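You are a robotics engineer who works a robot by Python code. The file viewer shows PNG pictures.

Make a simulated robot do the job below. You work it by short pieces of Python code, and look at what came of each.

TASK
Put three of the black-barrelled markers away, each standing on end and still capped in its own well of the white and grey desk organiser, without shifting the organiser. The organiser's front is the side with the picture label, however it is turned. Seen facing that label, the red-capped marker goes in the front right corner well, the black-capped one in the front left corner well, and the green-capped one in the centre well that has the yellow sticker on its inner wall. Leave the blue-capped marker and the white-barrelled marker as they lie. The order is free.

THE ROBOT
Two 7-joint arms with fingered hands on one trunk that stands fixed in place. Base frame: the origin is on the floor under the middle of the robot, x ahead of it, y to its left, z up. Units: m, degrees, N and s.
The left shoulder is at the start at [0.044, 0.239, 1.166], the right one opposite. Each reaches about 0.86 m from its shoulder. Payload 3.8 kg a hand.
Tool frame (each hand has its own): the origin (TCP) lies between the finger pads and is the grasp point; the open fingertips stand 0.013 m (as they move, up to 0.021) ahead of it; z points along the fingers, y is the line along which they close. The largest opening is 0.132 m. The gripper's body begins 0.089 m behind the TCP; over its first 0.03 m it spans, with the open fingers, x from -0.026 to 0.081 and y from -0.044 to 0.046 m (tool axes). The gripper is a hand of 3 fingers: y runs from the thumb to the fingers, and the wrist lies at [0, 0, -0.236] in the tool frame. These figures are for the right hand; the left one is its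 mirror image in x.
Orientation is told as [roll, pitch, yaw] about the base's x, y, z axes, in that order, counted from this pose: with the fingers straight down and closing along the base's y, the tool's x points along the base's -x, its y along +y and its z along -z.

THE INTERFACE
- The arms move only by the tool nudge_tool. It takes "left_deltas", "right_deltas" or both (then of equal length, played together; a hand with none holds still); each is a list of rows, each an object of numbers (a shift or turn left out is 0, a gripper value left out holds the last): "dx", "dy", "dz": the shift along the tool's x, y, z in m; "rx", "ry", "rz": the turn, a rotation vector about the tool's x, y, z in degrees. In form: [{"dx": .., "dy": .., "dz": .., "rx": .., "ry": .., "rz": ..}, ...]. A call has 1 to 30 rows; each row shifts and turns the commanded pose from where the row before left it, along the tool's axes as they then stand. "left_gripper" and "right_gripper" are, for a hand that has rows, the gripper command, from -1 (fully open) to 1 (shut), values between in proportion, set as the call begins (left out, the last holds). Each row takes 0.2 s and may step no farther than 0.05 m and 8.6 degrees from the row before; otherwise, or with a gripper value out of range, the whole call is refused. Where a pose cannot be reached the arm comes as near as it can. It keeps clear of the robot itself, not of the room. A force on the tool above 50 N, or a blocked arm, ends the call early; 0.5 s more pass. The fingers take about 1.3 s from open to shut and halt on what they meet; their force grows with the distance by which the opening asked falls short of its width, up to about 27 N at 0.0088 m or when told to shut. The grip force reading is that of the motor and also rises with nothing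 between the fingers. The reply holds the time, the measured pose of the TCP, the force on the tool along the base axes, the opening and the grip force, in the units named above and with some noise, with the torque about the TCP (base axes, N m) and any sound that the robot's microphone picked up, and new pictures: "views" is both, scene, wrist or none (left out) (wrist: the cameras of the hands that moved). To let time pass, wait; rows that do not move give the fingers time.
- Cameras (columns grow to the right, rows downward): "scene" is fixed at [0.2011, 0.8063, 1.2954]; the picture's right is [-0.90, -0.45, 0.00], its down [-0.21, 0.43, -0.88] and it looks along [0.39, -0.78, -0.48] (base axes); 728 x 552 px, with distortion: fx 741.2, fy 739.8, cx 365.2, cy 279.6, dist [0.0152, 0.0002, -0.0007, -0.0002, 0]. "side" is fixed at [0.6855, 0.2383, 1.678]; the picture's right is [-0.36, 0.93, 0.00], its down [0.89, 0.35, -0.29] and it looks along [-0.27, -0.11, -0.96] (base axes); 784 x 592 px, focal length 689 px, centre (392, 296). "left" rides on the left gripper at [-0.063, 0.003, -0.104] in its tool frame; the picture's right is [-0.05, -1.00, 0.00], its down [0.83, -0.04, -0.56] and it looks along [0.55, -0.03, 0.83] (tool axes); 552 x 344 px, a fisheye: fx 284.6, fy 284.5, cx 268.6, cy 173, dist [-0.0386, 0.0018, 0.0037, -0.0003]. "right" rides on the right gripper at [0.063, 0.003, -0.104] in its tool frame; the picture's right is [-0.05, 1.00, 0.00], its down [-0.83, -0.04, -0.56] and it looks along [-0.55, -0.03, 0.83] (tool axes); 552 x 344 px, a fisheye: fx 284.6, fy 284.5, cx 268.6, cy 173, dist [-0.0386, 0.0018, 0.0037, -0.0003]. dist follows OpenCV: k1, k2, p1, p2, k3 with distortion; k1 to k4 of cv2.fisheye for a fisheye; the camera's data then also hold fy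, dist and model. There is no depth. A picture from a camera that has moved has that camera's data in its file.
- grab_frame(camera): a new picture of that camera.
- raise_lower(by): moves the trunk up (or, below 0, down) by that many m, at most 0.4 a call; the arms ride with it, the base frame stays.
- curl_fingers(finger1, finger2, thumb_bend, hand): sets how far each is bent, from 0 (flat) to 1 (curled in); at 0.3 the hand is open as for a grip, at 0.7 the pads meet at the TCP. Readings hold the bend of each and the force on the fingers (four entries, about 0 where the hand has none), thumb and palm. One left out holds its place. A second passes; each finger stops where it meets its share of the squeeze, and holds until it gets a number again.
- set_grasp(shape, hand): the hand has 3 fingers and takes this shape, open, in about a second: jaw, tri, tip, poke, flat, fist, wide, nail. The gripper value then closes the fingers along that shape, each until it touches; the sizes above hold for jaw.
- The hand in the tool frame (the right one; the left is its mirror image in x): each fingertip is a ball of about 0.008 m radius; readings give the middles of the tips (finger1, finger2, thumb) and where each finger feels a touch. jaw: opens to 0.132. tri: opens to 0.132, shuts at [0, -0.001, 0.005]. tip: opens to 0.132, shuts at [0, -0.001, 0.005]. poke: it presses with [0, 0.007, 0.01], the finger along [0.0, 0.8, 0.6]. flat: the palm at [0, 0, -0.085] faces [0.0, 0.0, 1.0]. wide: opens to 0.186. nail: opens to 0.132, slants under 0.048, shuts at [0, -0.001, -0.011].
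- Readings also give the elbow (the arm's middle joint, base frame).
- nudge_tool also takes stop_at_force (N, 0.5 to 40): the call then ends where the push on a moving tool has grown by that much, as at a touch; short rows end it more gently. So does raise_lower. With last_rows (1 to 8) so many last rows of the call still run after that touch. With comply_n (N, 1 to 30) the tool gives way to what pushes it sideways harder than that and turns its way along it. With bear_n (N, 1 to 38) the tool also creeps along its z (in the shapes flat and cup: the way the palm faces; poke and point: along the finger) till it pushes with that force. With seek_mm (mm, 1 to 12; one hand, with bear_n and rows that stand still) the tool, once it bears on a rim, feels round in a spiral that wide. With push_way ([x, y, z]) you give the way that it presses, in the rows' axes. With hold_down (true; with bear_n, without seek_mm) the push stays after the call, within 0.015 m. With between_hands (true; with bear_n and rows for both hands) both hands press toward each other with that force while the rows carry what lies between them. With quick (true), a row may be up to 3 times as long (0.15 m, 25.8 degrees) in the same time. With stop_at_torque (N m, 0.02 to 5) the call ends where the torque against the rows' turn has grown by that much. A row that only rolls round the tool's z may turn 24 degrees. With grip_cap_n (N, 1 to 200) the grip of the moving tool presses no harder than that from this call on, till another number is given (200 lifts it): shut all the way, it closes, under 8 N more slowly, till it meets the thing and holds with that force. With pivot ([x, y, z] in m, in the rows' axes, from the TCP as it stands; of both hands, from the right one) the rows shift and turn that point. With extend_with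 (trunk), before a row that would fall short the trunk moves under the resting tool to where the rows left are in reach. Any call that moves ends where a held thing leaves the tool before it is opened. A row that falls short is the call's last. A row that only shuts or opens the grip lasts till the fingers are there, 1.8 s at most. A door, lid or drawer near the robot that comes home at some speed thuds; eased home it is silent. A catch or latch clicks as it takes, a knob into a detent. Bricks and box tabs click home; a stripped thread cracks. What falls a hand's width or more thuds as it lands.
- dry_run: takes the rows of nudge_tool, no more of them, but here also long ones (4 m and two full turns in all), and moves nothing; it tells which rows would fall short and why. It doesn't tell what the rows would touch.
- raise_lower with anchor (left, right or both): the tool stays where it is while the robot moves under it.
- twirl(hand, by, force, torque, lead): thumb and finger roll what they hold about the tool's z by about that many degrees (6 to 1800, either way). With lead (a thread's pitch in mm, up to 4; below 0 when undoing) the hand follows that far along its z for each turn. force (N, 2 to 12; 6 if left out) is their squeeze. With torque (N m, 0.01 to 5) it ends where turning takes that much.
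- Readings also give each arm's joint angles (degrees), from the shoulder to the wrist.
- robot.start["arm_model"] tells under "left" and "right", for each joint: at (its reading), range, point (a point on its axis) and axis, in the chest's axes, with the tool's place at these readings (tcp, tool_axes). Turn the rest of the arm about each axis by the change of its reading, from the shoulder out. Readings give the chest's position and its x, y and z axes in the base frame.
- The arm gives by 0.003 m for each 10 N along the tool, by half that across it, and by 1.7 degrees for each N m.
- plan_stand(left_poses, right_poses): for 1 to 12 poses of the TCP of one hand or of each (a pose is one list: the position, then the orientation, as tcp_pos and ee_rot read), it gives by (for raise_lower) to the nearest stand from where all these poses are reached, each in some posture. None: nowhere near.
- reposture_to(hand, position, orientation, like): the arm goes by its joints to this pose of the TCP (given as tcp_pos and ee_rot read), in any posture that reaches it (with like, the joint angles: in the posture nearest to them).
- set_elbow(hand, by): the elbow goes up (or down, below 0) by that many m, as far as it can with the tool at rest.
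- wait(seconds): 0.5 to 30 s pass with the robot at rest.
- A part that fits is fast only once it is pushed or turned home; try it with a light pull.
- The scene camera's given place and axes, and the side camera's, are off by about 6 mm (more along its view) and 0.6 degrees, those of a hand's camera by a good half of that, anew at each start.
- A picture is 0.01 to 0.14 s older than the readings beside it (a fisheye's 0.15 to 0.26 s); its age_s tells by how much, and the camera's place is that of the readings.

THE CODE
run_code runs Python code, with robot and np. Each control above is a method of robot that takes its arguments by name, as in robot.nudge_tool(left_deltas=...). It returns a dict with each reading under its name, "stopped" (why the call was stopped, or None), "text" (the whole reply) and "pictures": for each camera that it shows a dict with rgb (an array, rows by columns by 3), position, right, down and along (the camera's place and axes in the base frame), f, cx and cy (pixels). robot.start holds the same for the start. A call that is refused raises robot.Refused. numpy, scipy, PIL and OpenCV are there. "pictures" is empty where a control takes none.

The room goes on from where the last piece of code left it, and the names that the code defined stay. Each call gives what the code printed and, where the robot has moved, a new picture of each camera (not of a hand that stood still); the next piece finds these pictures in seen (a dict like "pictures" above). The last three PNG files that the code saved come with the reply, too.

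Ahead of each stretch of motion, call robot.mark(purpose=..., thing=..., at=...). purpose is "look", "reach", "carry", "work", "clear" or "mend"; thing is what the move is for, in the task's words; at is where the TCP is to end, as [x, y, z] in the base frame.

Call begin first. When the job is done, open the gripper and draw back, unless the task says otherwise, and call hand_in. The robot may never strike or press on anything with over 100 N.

Request:
begin()

```text
The code runs in /workdir/runs/start0.
time_s: 0.0
left_tcp_pos: [0.3764, 0.3122, 1.02]
left_ee_rot: [0.0, 0.0, 0.1]
left_force: [0.4, -0.2, -0.1]
left_wrist_torque: [-0.01, 0.0, 0.02]
left_gripper_width: 0.1322
left_gripper_force: 0.1
left_shape: jaw
left_bend: [0.3, 0.3, 0.3]
left_finger forces: [0.1, 0.0, 0.0, 0.1, 0.0, 0.0]
left_fingertips: [[-0.0124, 0.0739, 0.0052], [0.0124, 0.0735, 0.0052], [0.0003, -0.0759, 0.0034]]
left_joint angles: [69.4, 87.9, -38.5, 122.0, -78.0, 98.9, -36.5]
left_elbow: [0.1778, 0.5302, 1.2031]
right_tcp_pos: [0.435, -0.0583, 1.0027]
right_ee_rot: [0.0, 0.1, 0.0]
right_force: [-0.1, 0.2, 0.6]
right_wrist_torque: [0.0, -0.01, 0.02]
right_gripper_width: 0.1319
right_gripper_force: 0.1
right_shape: jaw
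right_bend: [0.3, 0.3, 0.3]
right_finger forces: [0.1, 0.1, 0.1, 0.0, 0.0, 0.0]
right_fingertips: [[0.0112, 0.0741, 0.0046], [-0.012, 0.0731, 0.0047], [-0.0004, -0.0754, 0.0052]]
right_joint angles: [96.6, 44.8, -61.9, 103.4, 93.8, -99.3, -10.5]
right_elbow: [0.3503, -0.3436, 1.1886]
trunk travel left (down, up): [-0.458, 0.023]
chest position: [0.0022, -0.0005, 1.1636]
chest axes: [[0.9733, 0.0004, -0.2295], [-0.0004, 1.0, 0.0], [0.2295, 0.0001, 0.9733]]
at 0 s; pictures: scene, right, left, side
```

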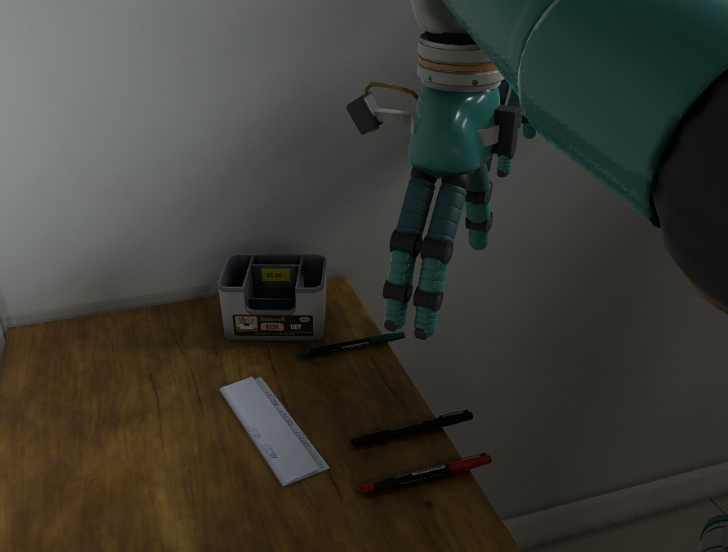

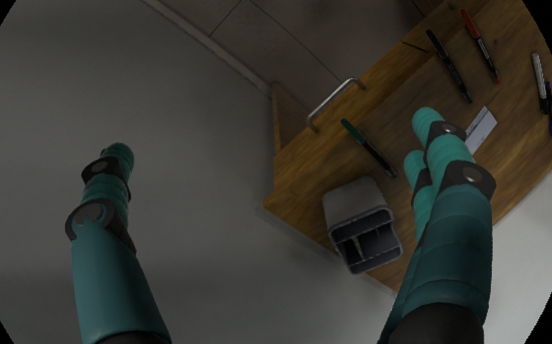

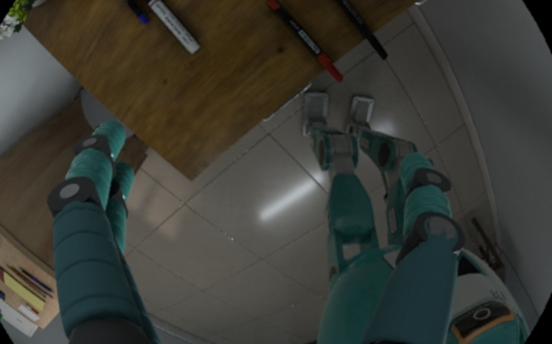

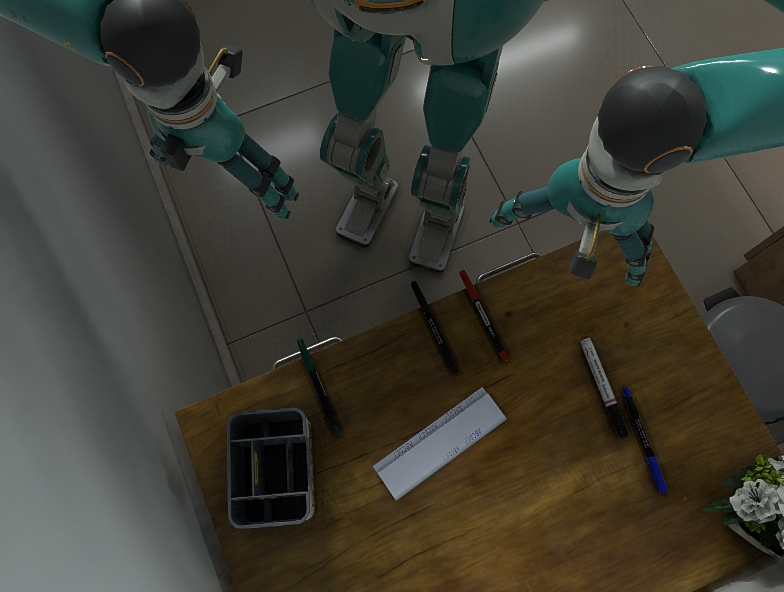

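```python
import numpy as np, cv2, json
from PIL import Image
S=robot.start
print(S.keys())
for k,v in S['pictures'].items():
    print(k,{a:(b if a!='rgb' else b.shape) for a,b in v.items()})
print(S['arm_model'])
def enh(im,g=0.6):
    return (255*(im/255.)**g).clip(0,255).astype(np.uint8)
def crop(im,x0,y0,x1,y1,s,name,g=0.6,grid=None):
    c=enh(im[y0:y1,x0:x1],g)
    c=cv2.resize(c,None,fx=s,fy=s,interpolation=cv2.INTER_CUBIC)
    if grid:
        for x in range((x0//grid+1)*grid,x1,grid):
            X=int((x-x0+0.5)*s); cv2.line(c,(X,0),(X,8),(255,255,0),1); cv2.putText(c,str(x),(X-12,20),cv2.FONT_HERSHEY_SIMPLEX,0.4,(255,255,0),1)
        for y in range((y0//grid+1)*grid,y1,grid):
            Y=int((y-y0+0.5)*s); cv2.line(c,(0,Y),(8,Y),(255,255,0),1); cv2.putText(c,str(y),(10,Y+4),cv2.FONT_HERSHEY_SIMPLEX,0.4,(255,255,0),1)
    Image.fromarray(c).save(name)
    return c
P0=S['pictures']
crop(P0['side']['rgb'],205,390,335,545,7,'a.png',grid=10)
crop(P0['scene']['rgb'],205,240,345,355,7,'b.png',grid=10)
crop(P0['right']['rgb'],305,160,415,290,7,'c.png',grid=10)
```

```text
dict_keys(['stopped', 'text', 'time_s', 'left_tcp_pos', 'left_ee_rot', 'left_force', 'left_wrist_torque', 'left_gripper_width', 'left_gripper_force', 'left_shape', 'left_bend', 'left_finger forces', 'left_fingertips', 'left_joint angles', 'left_elbow', 'right_tcp_pos', 'right_ee_rot', 'right_force', 'right_wrist_torque', 'right_gripper_width', 'right_gripper_force', 'right_shape', 'right_bend', 'right_finger forces', 'right_fingertips', 'right_joint angles', 'right_elbow', 'trunk travel left (down, up)', 'chest position', 'chest axes', 'pictures', 'arm_model'])
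scene {'position': array([0.2011, 0.8063, 1.2954]), 'right': array([-0.8955, -0.445 ,  0.    ]), 'down': array([-0.2143,  0.4313, -0.8764]), 'along': array([ 0.39  , -0.7848, -0.4816]), 'f': 741.2, 'cx': 365.2, 'cy': 279.6, 'fy': 739.8, 'dist': array([ 0.0152,  0.0002, -0.0007, -0.0002,  0.    ]), 'model': 'radial', 'age_s': 0.118, 'rgb': (552, 728, 3)}
right {'position': array([ 0.3715, -0.0552,  1.1055]), 'right': array([5.070e-02, 9.988e-01, 6.000e-04]), 'down': array([ 0.8301, -0.0425,  0.5559]), 'along': array([ 0.5553, -0.0276, -0.8313]), 'f': 284.6, 'cx': 268.6, 'cy': 173.0, 'fy': 284.5, 'dist': array([-0.0386,  0.0018,  0.0037, -0.0003]), 'model': 'fisheye', 'age_s': 0.211, 'rgb': (344, 552, 3)}
left {'position': array([0.441 , 0.3165, 1.1222]), 'right': array([ 5.620e-02, -9.984e-01, -3.000e-04]), 'down': array([-0.8298, -0.0468,  0.5562]), 'along': array([-0.5553, -0.031 , -0.831 ]), 'f': 284.6, 'cx': 268.6, 'cy': 173.0, 'fy': 284.5, 'dist': array([-0.0386,  0.0018,  0.0037, -0.0003]), 'model': 'fisheye', 'age_s': 0.173, 'rgb': (344, 552, 3)}
side {'position': array([0.6855, 0.2383, 1.678 ]), 'right': array([-0.3618,  0.9323,  0.    ]), 'down': array([ 0.8919,  0.3461, -0.291 ]), 'along': array([-0.2713, -0.1053, -0.9567]), 'f': 688.7, 'cx': 392.0, 'cy': 296.0, 'age_s': 0.133, 'rgb': (592, 784, 3)}
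{'left': {'at': [69.39, 87.95, -38.53, 121.95, -77.99, 98.88, -36.52], 'range': [[-66.0, 170.0], [-23.0, 147.0], [-147.0, 147.0], [2.0, 144.0], [-164.0, 164.0], [-115.0, 115.0], [-172.0, 172.0]], 'point': [[0.02, 0.1739, 0.0], [0.0391, 0.239, 0.0126], [0.0689, 0.3296, 0.0289], [0.163, 0.5305, 0.0799], [0.2348, 0.4729, 0.1182], [0.3436, 0.3123, 0.1759], [0.3562, 0.3123, 0.1224]], 'axis': [[0.0, -0.9553, -0.2955], [0.352, -0.2766, 0.8942], [-0.3084, -0.9363, -0.1682], [0.472, 0.0029, -0.8816], [-0.5376, 0.7935, -0.2852], [0.7817, 0.5958, 0.1845], [-0.2295, -0.0002, 0.9733]], 'slides': [False, False, False, False, False, False, False], 'tcp': [0.3979, 0.3123, -0.0542], 'tool_axes': [[-0.9733, -0.0009, -0.2295], [-0.0009, 1.0, 0.0], [0.2295, 0.0002, -0.9733]]}, 'right': {'at': [96.61, 44.77, -61.91, 103.38, 93.76, -99.33, -10.52], 'range': [[-66.0, 170.0], [-23.0, 147.0], [-147.0, 147.0], [2.0, 144.0], [-164.0, 164.0], [-115.0, 115.0], [-172.0, 172.0]], 'point': [[0.02, -0.1739, 0.0], [0.0403, -0.2362, 0.0217], [0.1254, -0.2761, 0.0444], [0.3345, -0.3425, 0.105], [0.3754, -0.2558, 0.1325], [0.4034, -0.0595, 0.1728], [0.4161, -0.0595, 0.1193]], 'axis': [[0.0, -0.9553, 0.2955], [0.115, -0.2936, -0.949], [0.8804, -0.4123, 0.2342], [-0.3181, -0.1471, 0.9366], [0.1383, 0.9701, 0.1994], [0.9568, -0.1829, 0.2261], [0.23, 0.0001, -0.9732]], 'slides': [False, False, False, False, False, False, False], 'tcp': [0.4578, -0.0595, -0.0572], 'tool_axes': [[-0.9732, 0.0003, -0.23], [0.0002, 1.0, 0.0002], [0.23, 0.0001, -0.9732]]}}
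at 0 s; pictures: a.png, b.png, c.png
```

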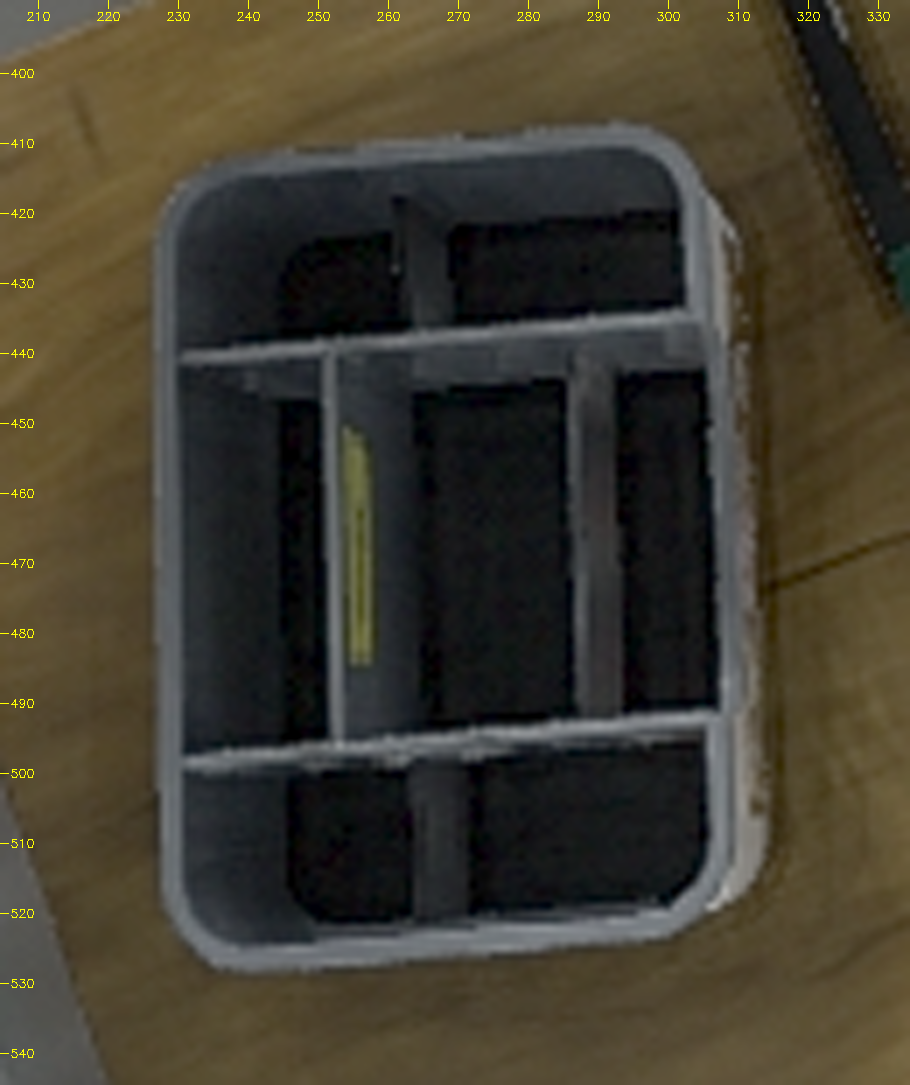

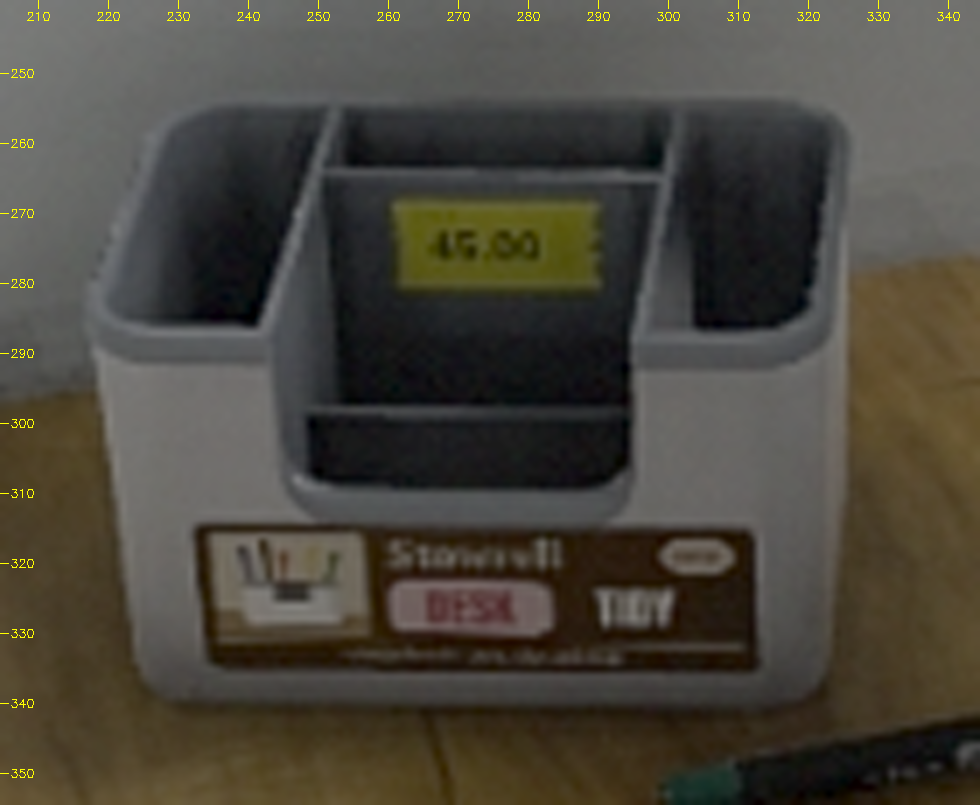

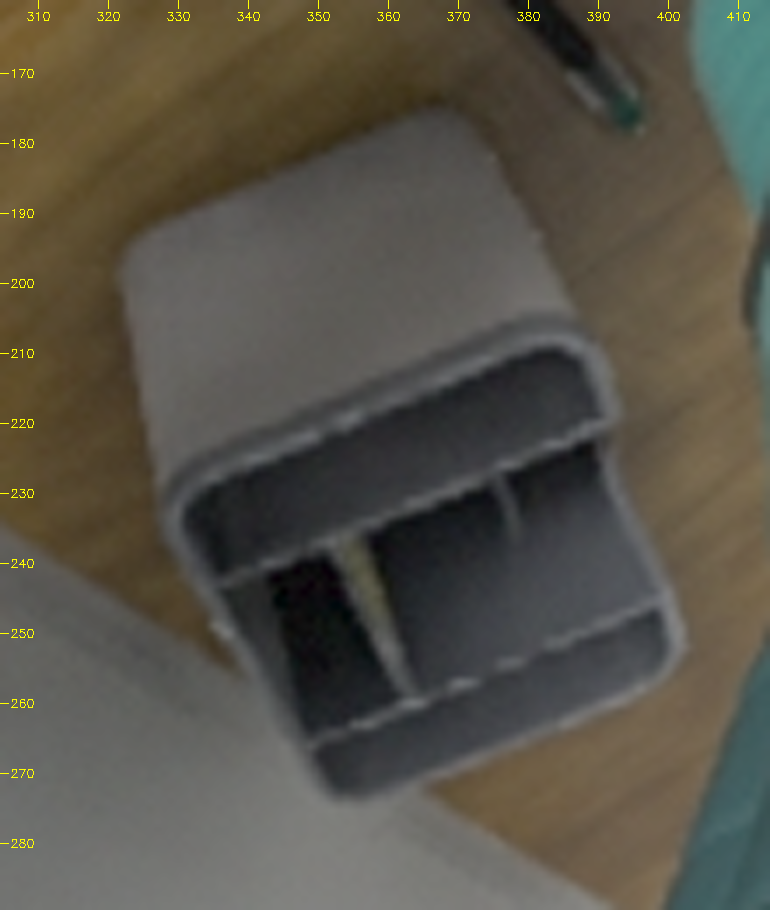

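```python
def avg(cam,n=8):
    ims=[]
    for i in range(n):
        r=robot.grab_frame(camera=cam)
        p=r['pictures'][cam]
        ims.append(p['rgb'].astype(np.float32))
    p=dict(p); p['rgb']=np.mean(ims,0)
    return p,r
A={}
for c in ['scene','side','left','right']:
    A[c],r=avg(c,6)
print(r['text'])
crop(A['side']['rgb'],280,255,530,450,5,'a.png',grid=10)
crop(A['scene']['rgb'],280,320,510,510,5,'b.png',grid=10)
crop(A['right']['rgb'],320,0,552,190,5,'c.png',grid=10)
```

```text
taken
at 0 s; pictures: a.png, b.png, c.png
```

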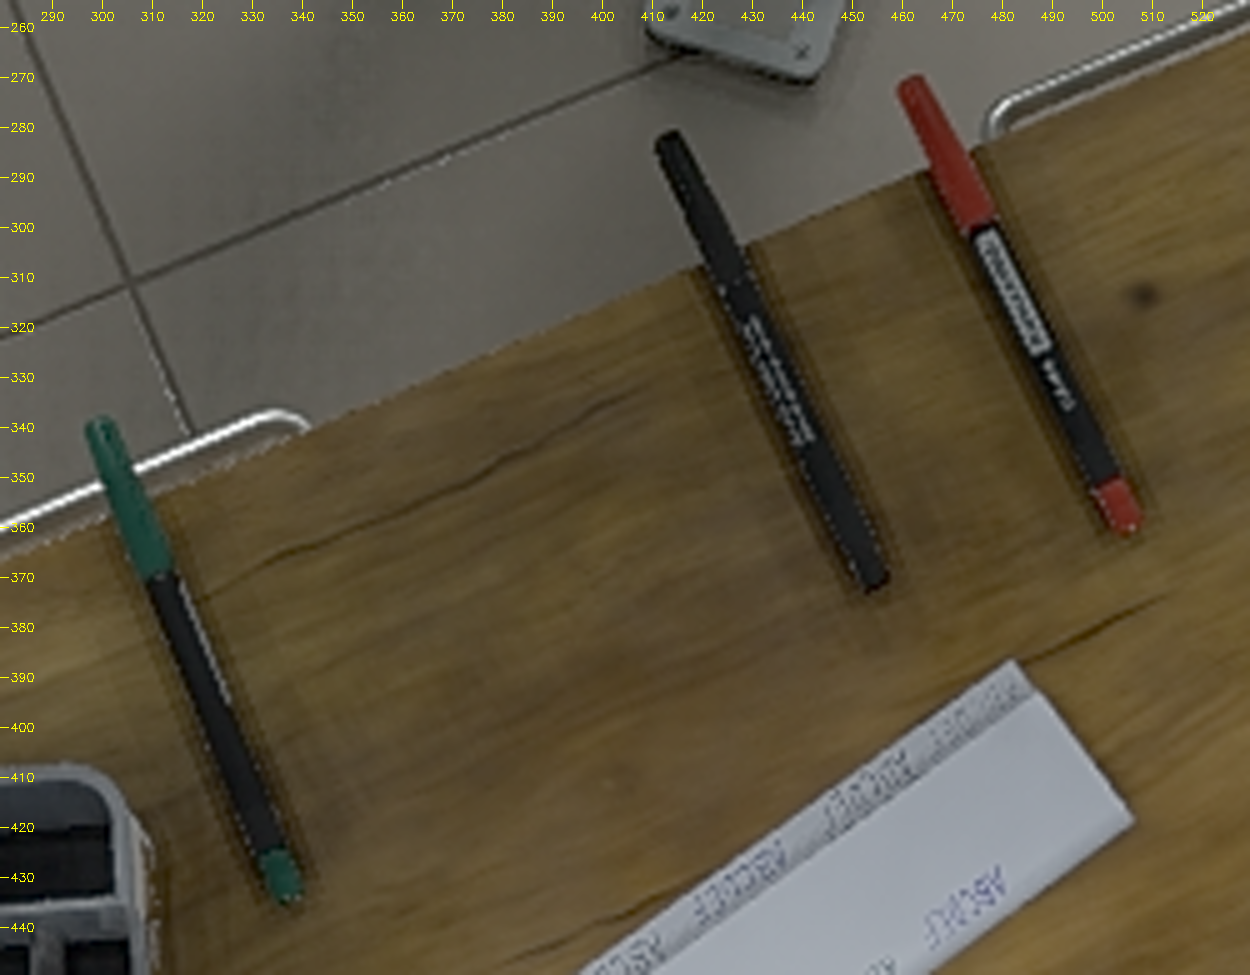

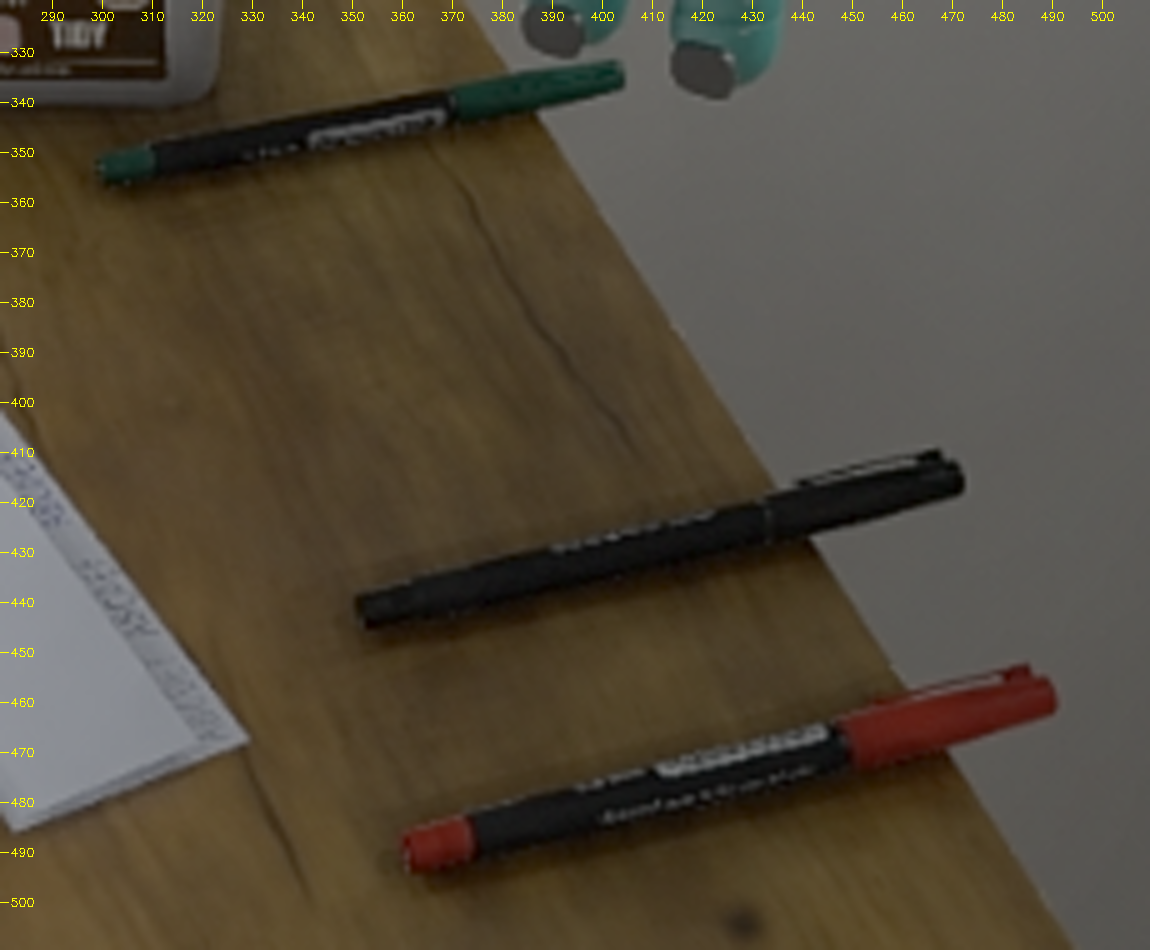

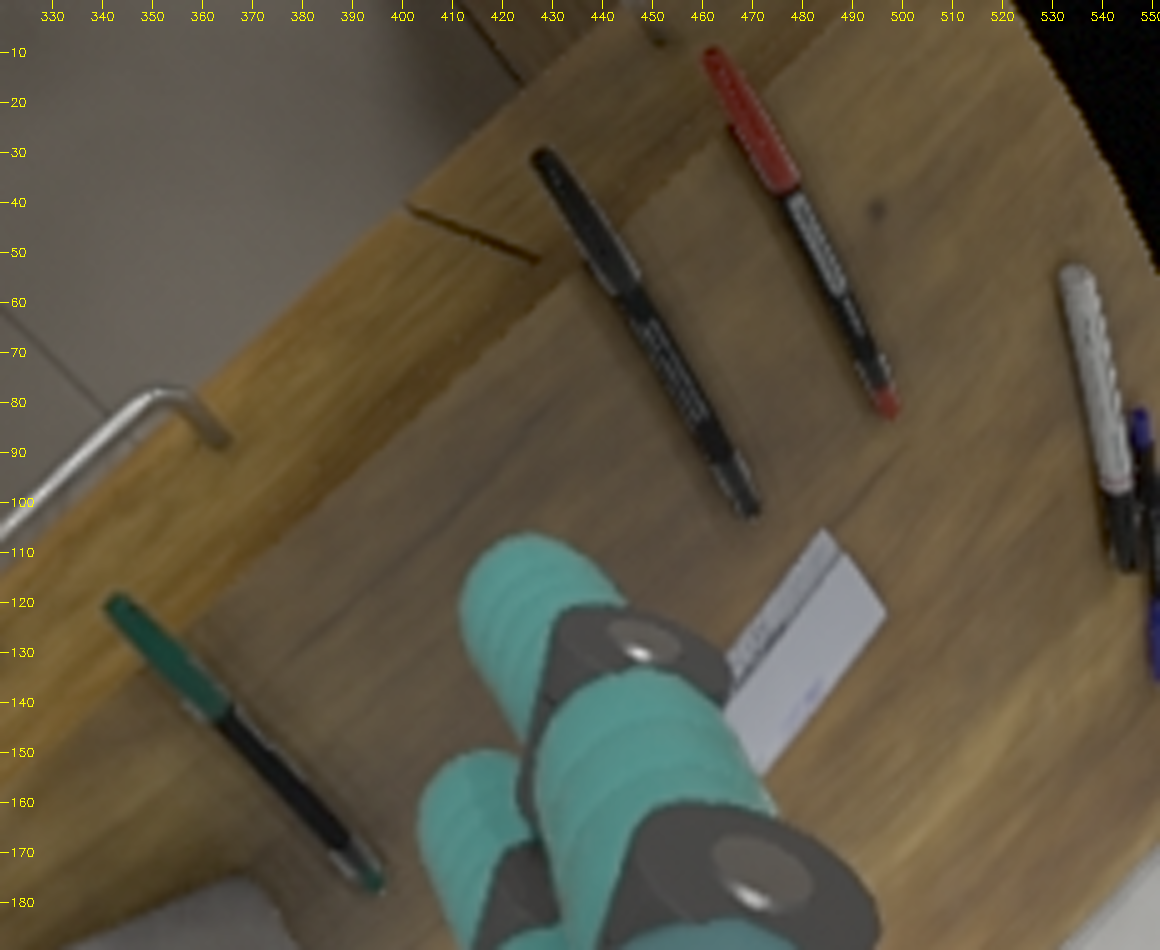

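```python
crop(A['left']['rgb'],110,0,430,200,4,'a.png',grid=10)
crop(A['side']['rgb'],360,220,700,510,4,'b.png',grid=10)
crop(A['scene']['rgb'],200,230,460,500,4,'c.png',grid=10)
```

```text
at 0 s; pictures: a.png, b.png, c.png
```

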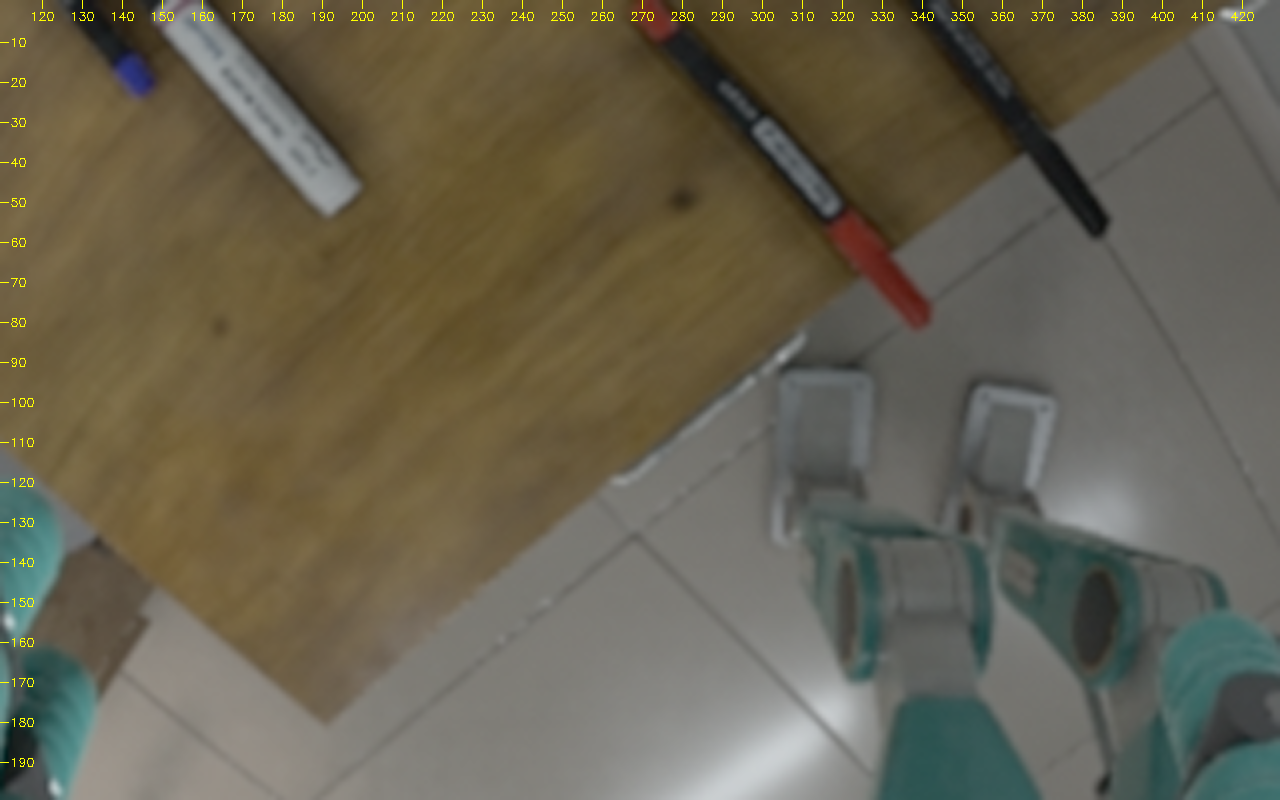

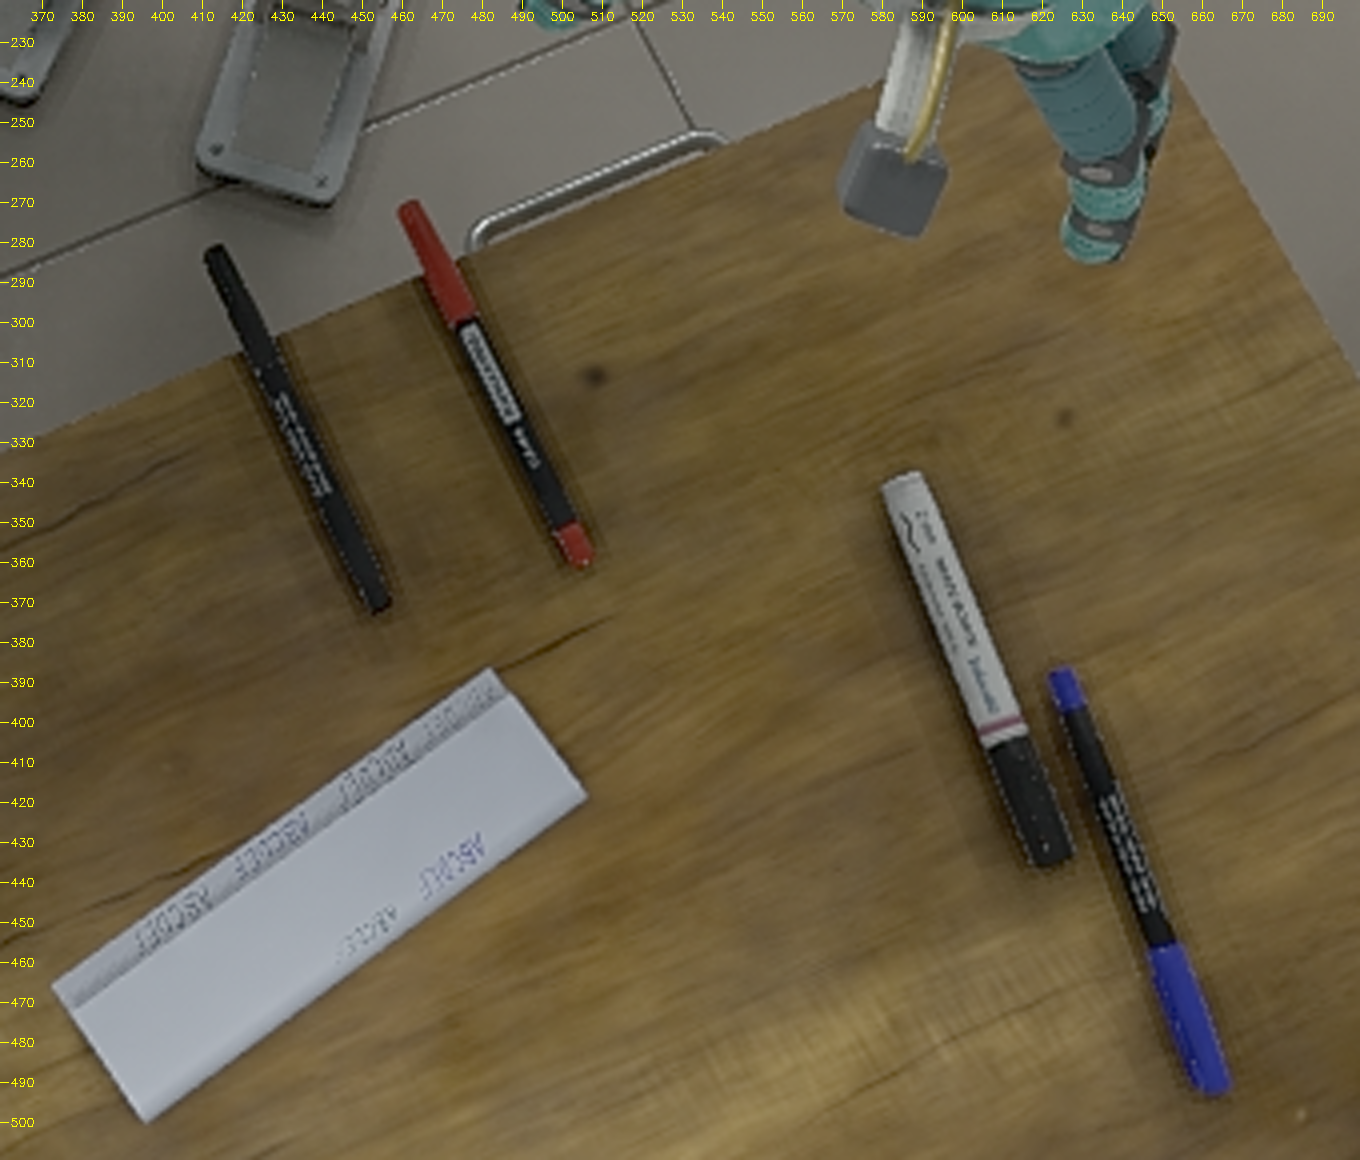

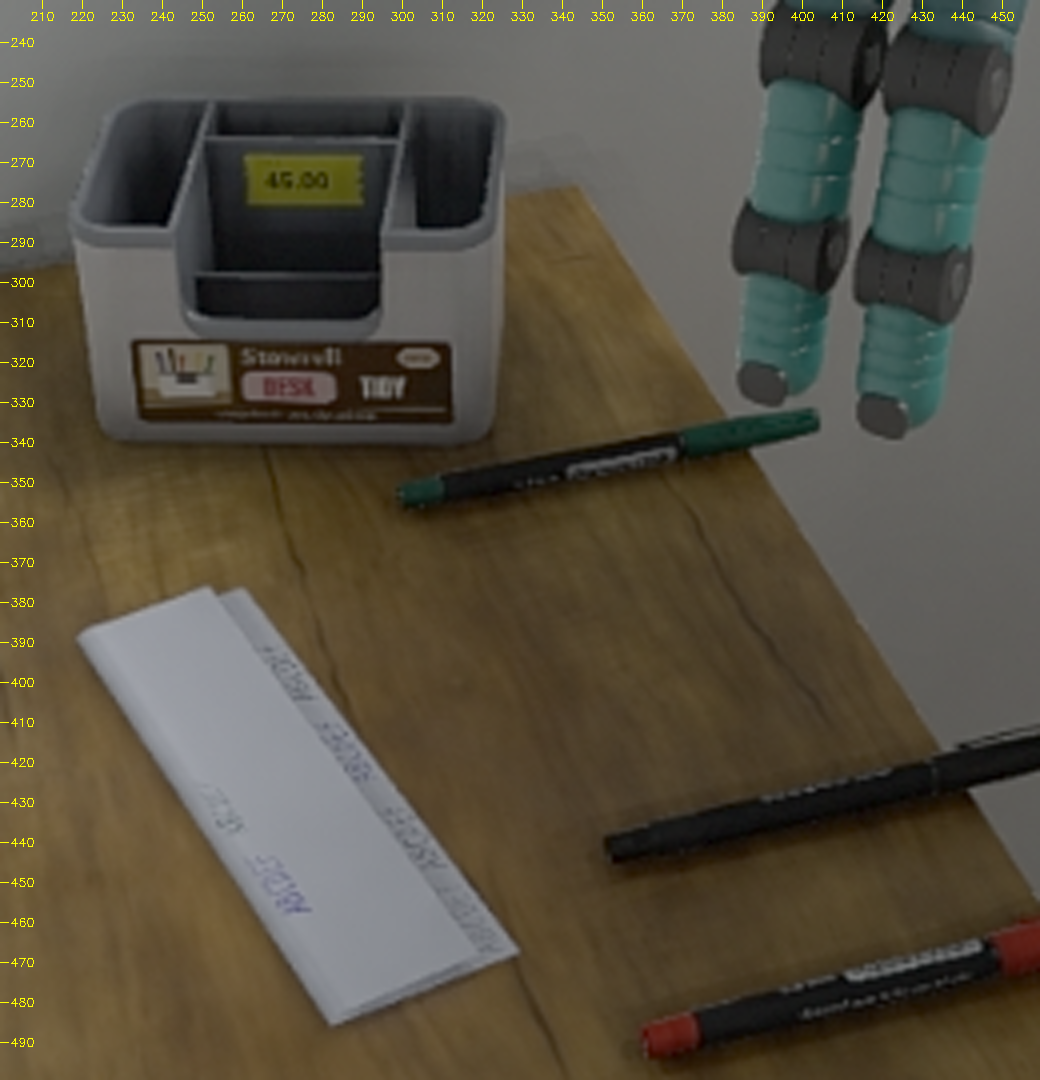

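```python
from scipy.spatial.transform import Rotation as Rot
from scipy.optimize import least_squares
def camR(c): 
    M=np.array([c['right'],c['down'],c['along']],float)
    u,s,vt=np.linalg.svd(M); return u@vt
def proj(c,P,corr=None):
    P=np.atleast_2d(P); R=camR(c); t=np.array(c['position'],float)
    X=(P-t)@R.T
    if corr is not None:
        X=Rot.from_rotvec(corr[3:]).apply(X-corr[:3])
    fx=c['f']; fy=c.get('fy',fx); m=c.get('model')
    if m=='fisheye':
        r=np.hypot(X[:,0],X[:,1]); th=np.arctan2(r,X[:,2]); k=c['dist']
        td=th*(1+k[0]*th**2+k[1]*th**4+k[2]*th**6+k[3]*th**8)
        x=X[:,0]/r*td; y=X[:,1]/r*td
    else:
        x=X[:,0]/X[:,2]; y=X[:,1]/X[:,2]
        if m=='radial':
            k1,k2,p1,p2,k3=c['dist']; r2=x*x+y*y; d=1+k1*r2+k2*r2**2+k3*r2**3
            x,y=x*d+2*p1*x*y+p2*(r2+2*x*x), y*d+p1*(r2+2*y*y)+2*p2*x*y
    return np.stack([fx*x+c['cx'],fy*y+c['cy']],1)
def ray(c,uv,corr=None):
    K=np.array([[c['f'],0,c['cx']],[0,c.get('fy',c['f']),c['cy']],[0,0,1]])
    p=np.array(uv,float).reshape(1,1,2); m=c.get('model')
    if m=='fisheye': n=cv2.fisheye.undistortPoints(p,K,np.array(c['dist'],float)).ravel()
    elif m=='radial': n=cv2.undistortPoints(p,K,np.array(c['dist'],float)).ravel()
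    else: n=np.array([(uv[0]-c['cx'])/c['f'],(uv[1]-c['cy'])/c['f']])
    d=np.array([n[0],n[1],1.]); o=np.zeros(3)
    if corr is not None:
        d=Rot.from_rotvec(corr[3:]).inv().apply(d); o=corr[:3]
    R=camR(c); d=R.T@d
    return np.array(c['position'])+R.T@o, d/np.linalg.norm(d)
def tri(rays):
    M=np.zeros((3,3)); b=np.zeros(3)
    for o,d in rays:
        Q=np.eye(3)-np.outer(d,d); M+=Q; b+=Q@o
    return np.linalg.solve(M,b)
def onz(c,uv,z,corr=None):
    o,d=ray(c,uv,corr); return o+d*(z-o[2])/d[2]
obs={
'gcap':dict(side=(299.5,338.5),scene=(404.1,333.9),right=(341.9,119.1)),
'gtail':dict(side=(336.9,435.1),scene=(299.1,353.9),right=(395.1,177.1)),
'kcap':dict(side=(412.9,281.1),scene=(471.9,414.7),right=(427.5,29.5),left=(385,57.5)),
'ktail':dict(side=(454.5,372.1),scene=(351.1,441.9),right=(469.9,102.7)),
'rcap':dict(side=(461.5,269.9),scene=(490.3,458.1),right=(461.5,9.3),left=(340.8,80)),
'rtail':dict(side=(505.1,361.1),scene=(360.3,490.3),right=(497.7,82.7)),
'knot':dict(side=(508.1,313.5),scene=(427.9,504.3),right=(494.9,41.5),left=(280,49.3)),
'knot2':dict(side=(625.5,323.8),left=(164.5,81)),
'p1':dict(side=(482.1,386.3),scene=(329.3,467.3),right=(484.5,105.1)),
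'p2':dict(side=(506.3,418.5),scene=(282.3,485.9),right=(496.9,122.1)),
'p3':dict(side=(372.3,466),scene=(260.5,376.5)),
'p4':dict(side=(396,500.3),scene=(218.5,388.8)),
'wtail':dict(side=(584.8,339),right=(534.3,52.7),left=(195.8,50)),
'btail':dict(side=(624.5,386.5),right=(547.3,81.5),left=(146.3,22)),
# organiser: divider junction tops
'oRb':dict(side=(230,440.3),scene=(301.8,255),right=(335.5,242.5)),
'oRf':dict(side=(303.5,434.5),scene=(295.5,286.5),right=(391.5,220.5)),
'oLb':dict(side=(230,498.3),scene=(252.3,255),right=(348,266)),
'oLf':dict(side=(306,491.5),scene=(242.5,286.5),right=(399,245)),
'oRm':dict(side=(251,438.8),scene=(300,264.5),right=(352,236.3)),
'oLm':dict(side=(252.5,496.3),scene=(250,264),right=(363.3,259.8)),
}
for k,o in obs.items():
    P=tri([ray(A[c],uv) for c,uv in o.items()])
    print(k,P.round(4),{c:(proj(A[c],P)[0]-uv).round(1).tolist() for c,uv in o.items()})
crop(A['side']['rgb'],140,120,320,240,7,'a.png',grid=10)
crop(A['side']['rgb'],480,160,680,300,6,'b.png',grid=10)
crop(A['side']['rgb'],160,380,340,540,6,'c.png',grid=10,g=0.45)
```

```text
gcap [0.525  0.0384 0.7536] {'side': [-0.6, -1.4], 'scene': [-0.2, 1.2], 'right': [0.4, 1.2]}
gtail [0.6277 0.1384 0.7524] {'side': [0.5, -0.7], 'scene': [0.1, 0.6], 'right': [-0.4, 0.9]}
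kcap [0.3901 0.1557 0.753 ] {'side': [0.2, -1.3], 'scene': [-1.2, -0.1], 'right': [-0.9, 1.9], 'left': [-0.8, 1.6]}
ktail [0.4915 0.2562 0.7521] {'side': [1.4, -0.7], 'scene': [0.1, -0.3], 'right': [-0.9, 0.7]}
rcap [0.3489 0.2144 0.7526] {'side': [0.5, -1.4], 'scene': [-1.1, -0.2], 'right': [-1.0, 1.6], 'left': [-0.7, 1.3]}
rtail [0.451  0.3154 0.7512] {'side': [1.5, -1.3], 'scene': [-0.4, -0.3], 'right': [-1.0, 0.8]}
knot [0.3841 0.2983 0.7463] {'side': [1.4, -1.1], 'scene': [0.1, -0.1], 'right': [-0.8, 1.3], 'left': [0.2, 0.3]}
knot2 [0.341  0.4547 0.7514] {'side': [1.3, -1.0], 'left': [0.9, -1.3]}
p1 [0.4953 0.2975 0.7477] {'side': [1.2, -0.8], 'scene': [0.6, 0.3], 'right': [-0.7, 1.1]}
p2 [0.5247 0.3422 0.7479] {'side': [1.4, -0.6], 'scene': [1.0, 0.2], 'right': [-0.7, 1.1]}
p3 [0.6487 0.1963 0.7488] {'side': [0.0, 0.0], 'scene': [0.0, -0.0]}
p4 [0.6782 0.2412 0.7506] {'side': [0.2, 0.5], 'scene': [0.5, -0.1]}
wtail [0.3814 0.4083 0.7526] {'side': [1.9, -1.7], 'right': [-1.0, 1.7], 'left': [0.4, 0.6]}
btail [0.4261 0.4778 0.7515] {'side': [1.9, -0.9], 'right': [-0.5, 0.9], 'left': [1.1, 0.1]}
oRb [0.6854 0.0278 0.8306] {'side': [-0.2, -0.7], 'scene': [0.2, 1.3], 'right': [0.1, 1.3]}
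oRf [0.6471 0.1082 0.8316] {'side': [-0.2, -0.5], 'scene': [0.1, 0.8], 'right': [0.1, 0.8]}
oLb [0.7472 0.0567 0.8303] {'side': [-0.2, -0.1], 'scene': [0.5, 1.0], 'right': [0.1, 0.8]}
oLf [0.7072 0.1377 0.8308] {'side': [0.2, -0.3], 'scene': [0.6, 1.2], 'right': [-0.1, 1.2]}
oRm [0.6745 0.0512 0.8301] {'side': [0.2, -0.6], 'scene': [0.1, 0.8], 'right': [-0.2, 1.0]}
oLm [0.735  0.0807 0.8302] {'side': [0.1, -0.4], 'scene': [0.3, 1.0], 'right': [-0.1, 1.0]}
at 0 s; pictures: a.png, b.png, c.png
```

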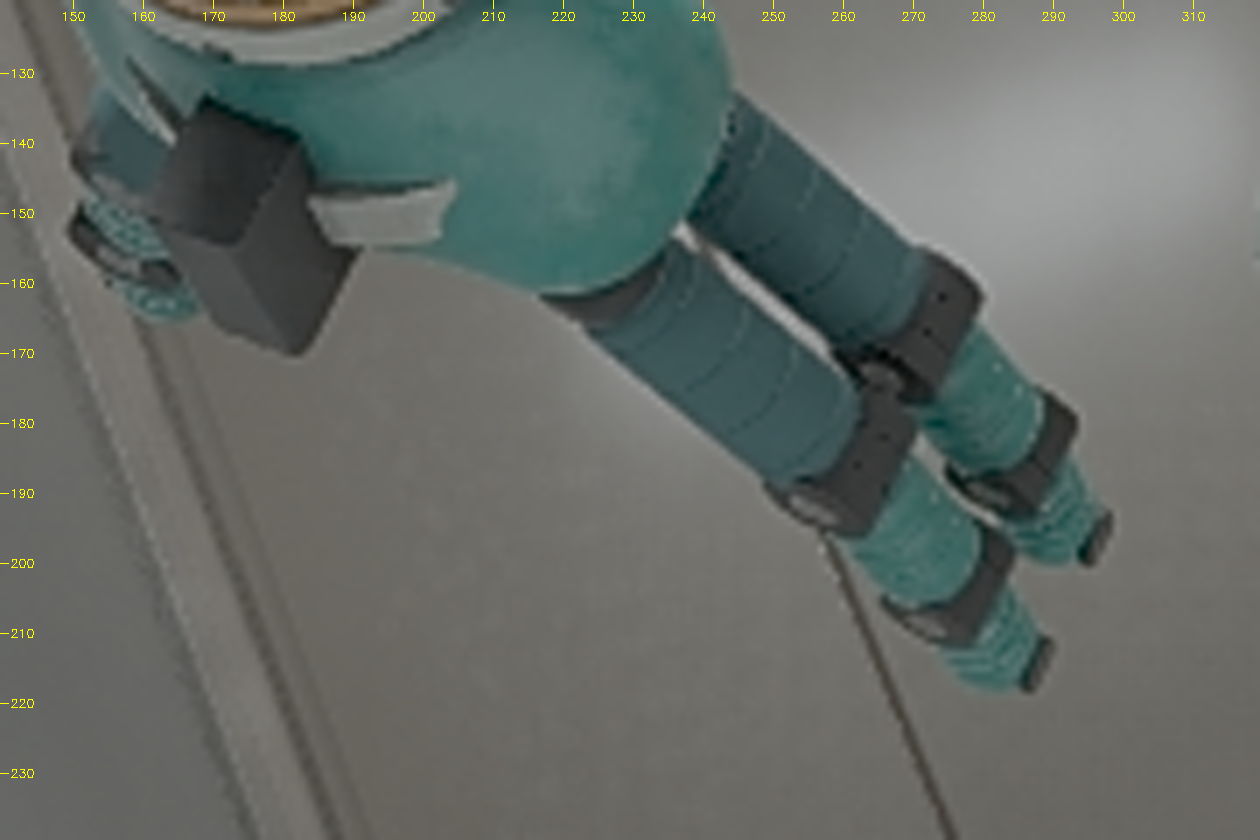

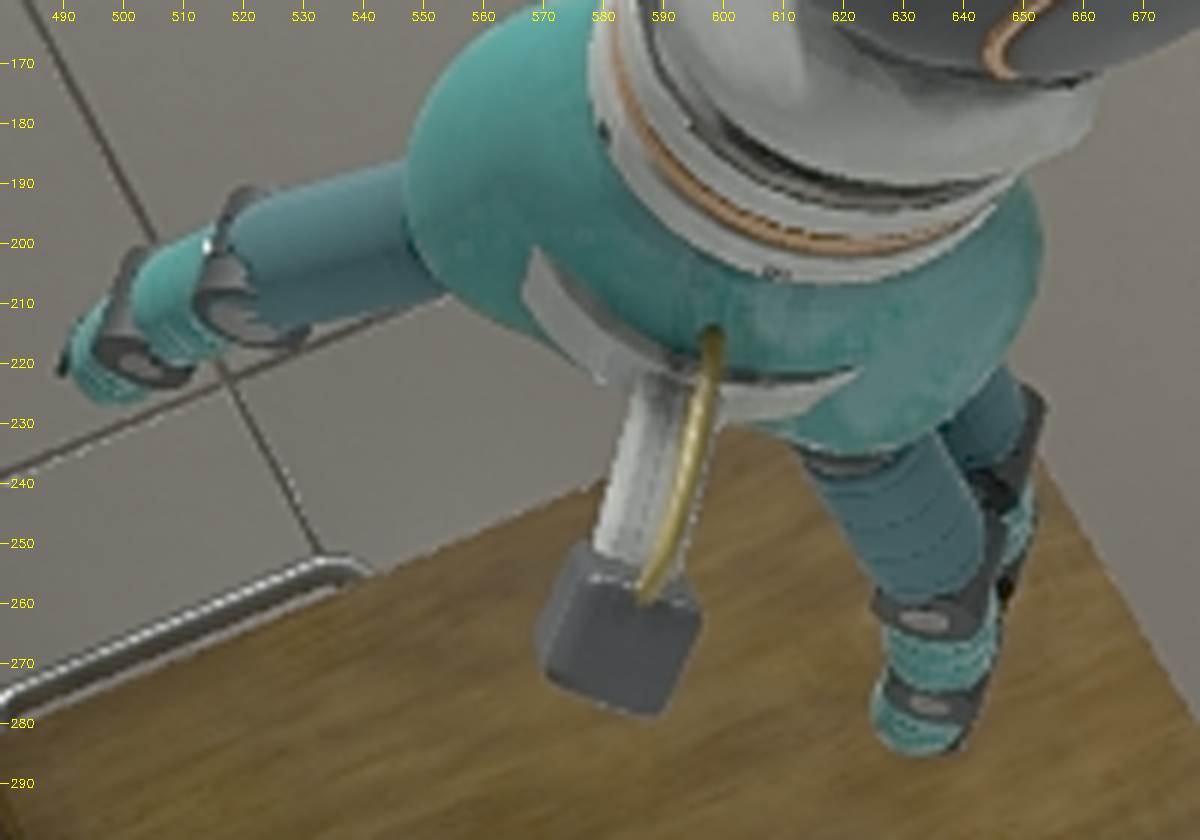

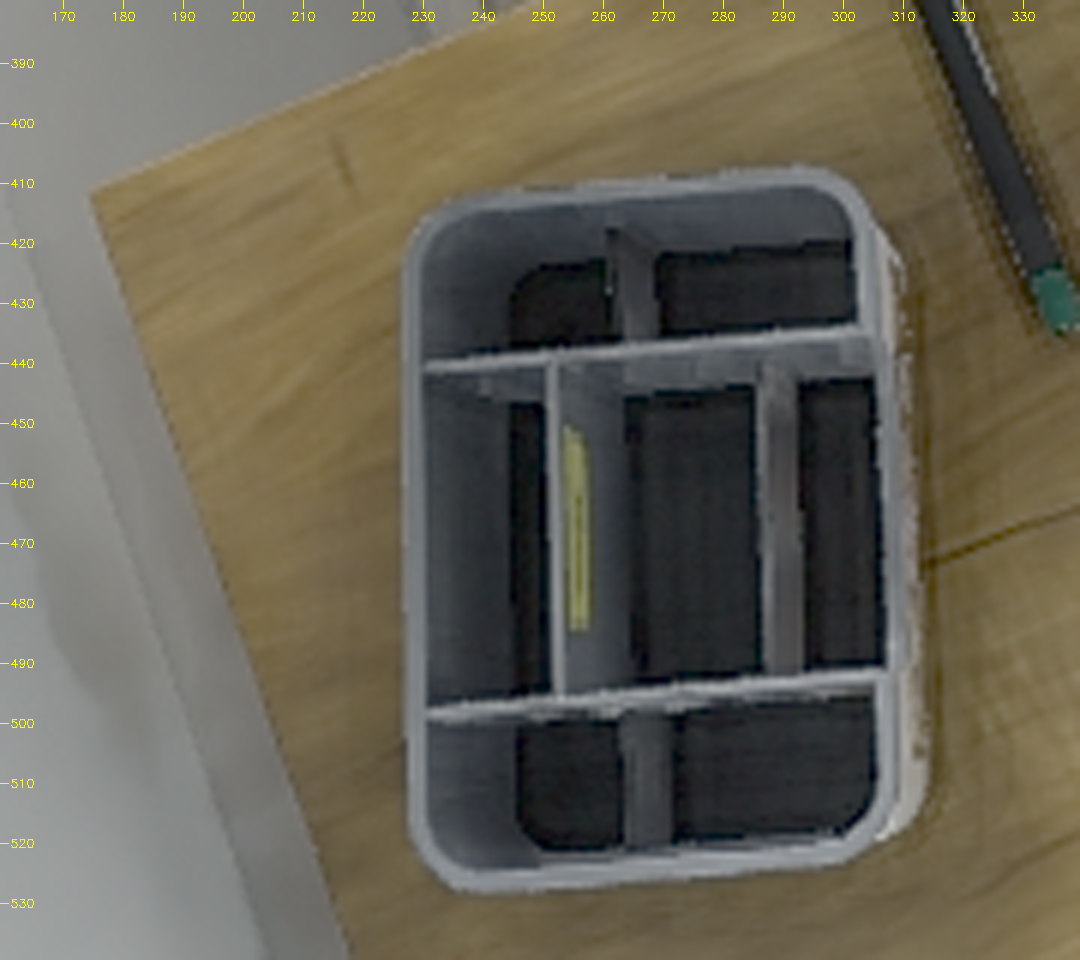

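```python
R0=np.diag([-1.,1,-1])
def Rtool(rpy): return Rot.from_euler('xyz',rpy,degrees=True).as_matrix()@R0
def rpy_of(R): return Rot.from_matrix(R@R0.T).as_euler('xyz',degrees=True)
def tips(r,h):
    R=Rtool(r[h+'_ee_rot']); return np.array(r[h+'_tcp_pos'])+np.array(r[h+'_fingertips'])@R.T
def overlay(c,pts,box,s,name,rad=None,corr=None,g=0.6,grid=10,lines=None):
    x0,y0,x1,y1=box
    im=crop(c['rgb'],x0,y0,x1,y1,s,name,g=g,grid=grid).copy()
    def f(P): 
        uv=proj(c,P,corr)[0]; return (int(round((uv[0]-x0+0.5)*s)),int(round((uv[1]-y0+0.5)*s)))
    for P in pts:
        q=f(P); cv2.circle(im,q,2,(255,0,255),-1)
        if rad: cv2.circle(im,q,int(rad*c['f']/np.linalg.norm(P-c['position'])*s),(255,0,255),1)
    for L in (lines or []):
        for a,b in zip(L[:-1],L[1:]):
            ss=[f(np.array(a)+(np.array(b)-a)*t) for t in np.linspace(0,1,8)]
            for p,q in zip(ss[:-1],ss[1:]): cv2.line(im,p,q,(0,255,255),1)
    Image.fromarray(im).save(name); return im
T=np.vstack([tips(S,'left'),tips(S,'right')])
a=overlay(A['side'],T,(130,120,320,240),5,'a.png',0.008)
b=overlay(A['side'],T,(480,180,670,300),5,'a.png',0.008)
Image.fromarray(np.vstack([a,b])).save('a.png')
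overlay(A['scene'],T,(370,100,550,350),5,'b.png',0.008)
overlay(A['right'],T,(0,0,552,344),2,'c.png',0.008,grid=50)
print('desk corner',onz(A['side'],(174.5,411),0.747),onz(A['scene'],(344,276),0.747),onz(A['right'],(262,205),0.747))
print('desk right edge',onz(A['side'],(217,539),0.747),onz(A['side'],(233,591),0.747))
print('desk front edge',onz(A['side'],(578,241),0.747),onz(A['left'],(191,180),0.747))
for uv in [(228,345),(240,385),(128,100),(180,230)]: print('skirting floor',onz(A['side'],uv,0.0))
for uv in [(120,75),(228,385)]: print('skirting top',onz(A['side'],uv,0.08))
print(onz(A['right'],(160,0),0),onz(A['right'],(270,88),0))
```

```text
desk corner [ 0.67798722 -0.07834397  0.747     ] [ 0.67978815 -0.08314313  0.747     ] [ 0.67377736 -0.08119567  0.747     ]
desk right edge [0.80442926 0.04491217 0.747     ] [0.85275569 0.08998798 0.747     ]
desk front edge [0.24643448 0.3568316  0.747     ] [0.16905935 0.43036324 0.747     ]
skirting floor [ 0.47658554 -0.28130567  0.        ]
skirting floor [ 0.55692032 -0.21113529  0.        ]
skirting floor [-5.65446144e-02 -8.39208189e-01  2.22044605e-16]
skirting floor [ 0.242148   -0.53028568  0.        ]
skirting top [-0.08196406 -0.84369393  0.08      ]
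skirting top [ 0.57318121 -0.21581411  0.08      ]
[ 0.28240693 -0.4714856   0.        ] [ 7.00903775e-01 -6.55865409e-02  2.22044605e-16]
at 0 s; pictures: a.png, b.png, c.png
```

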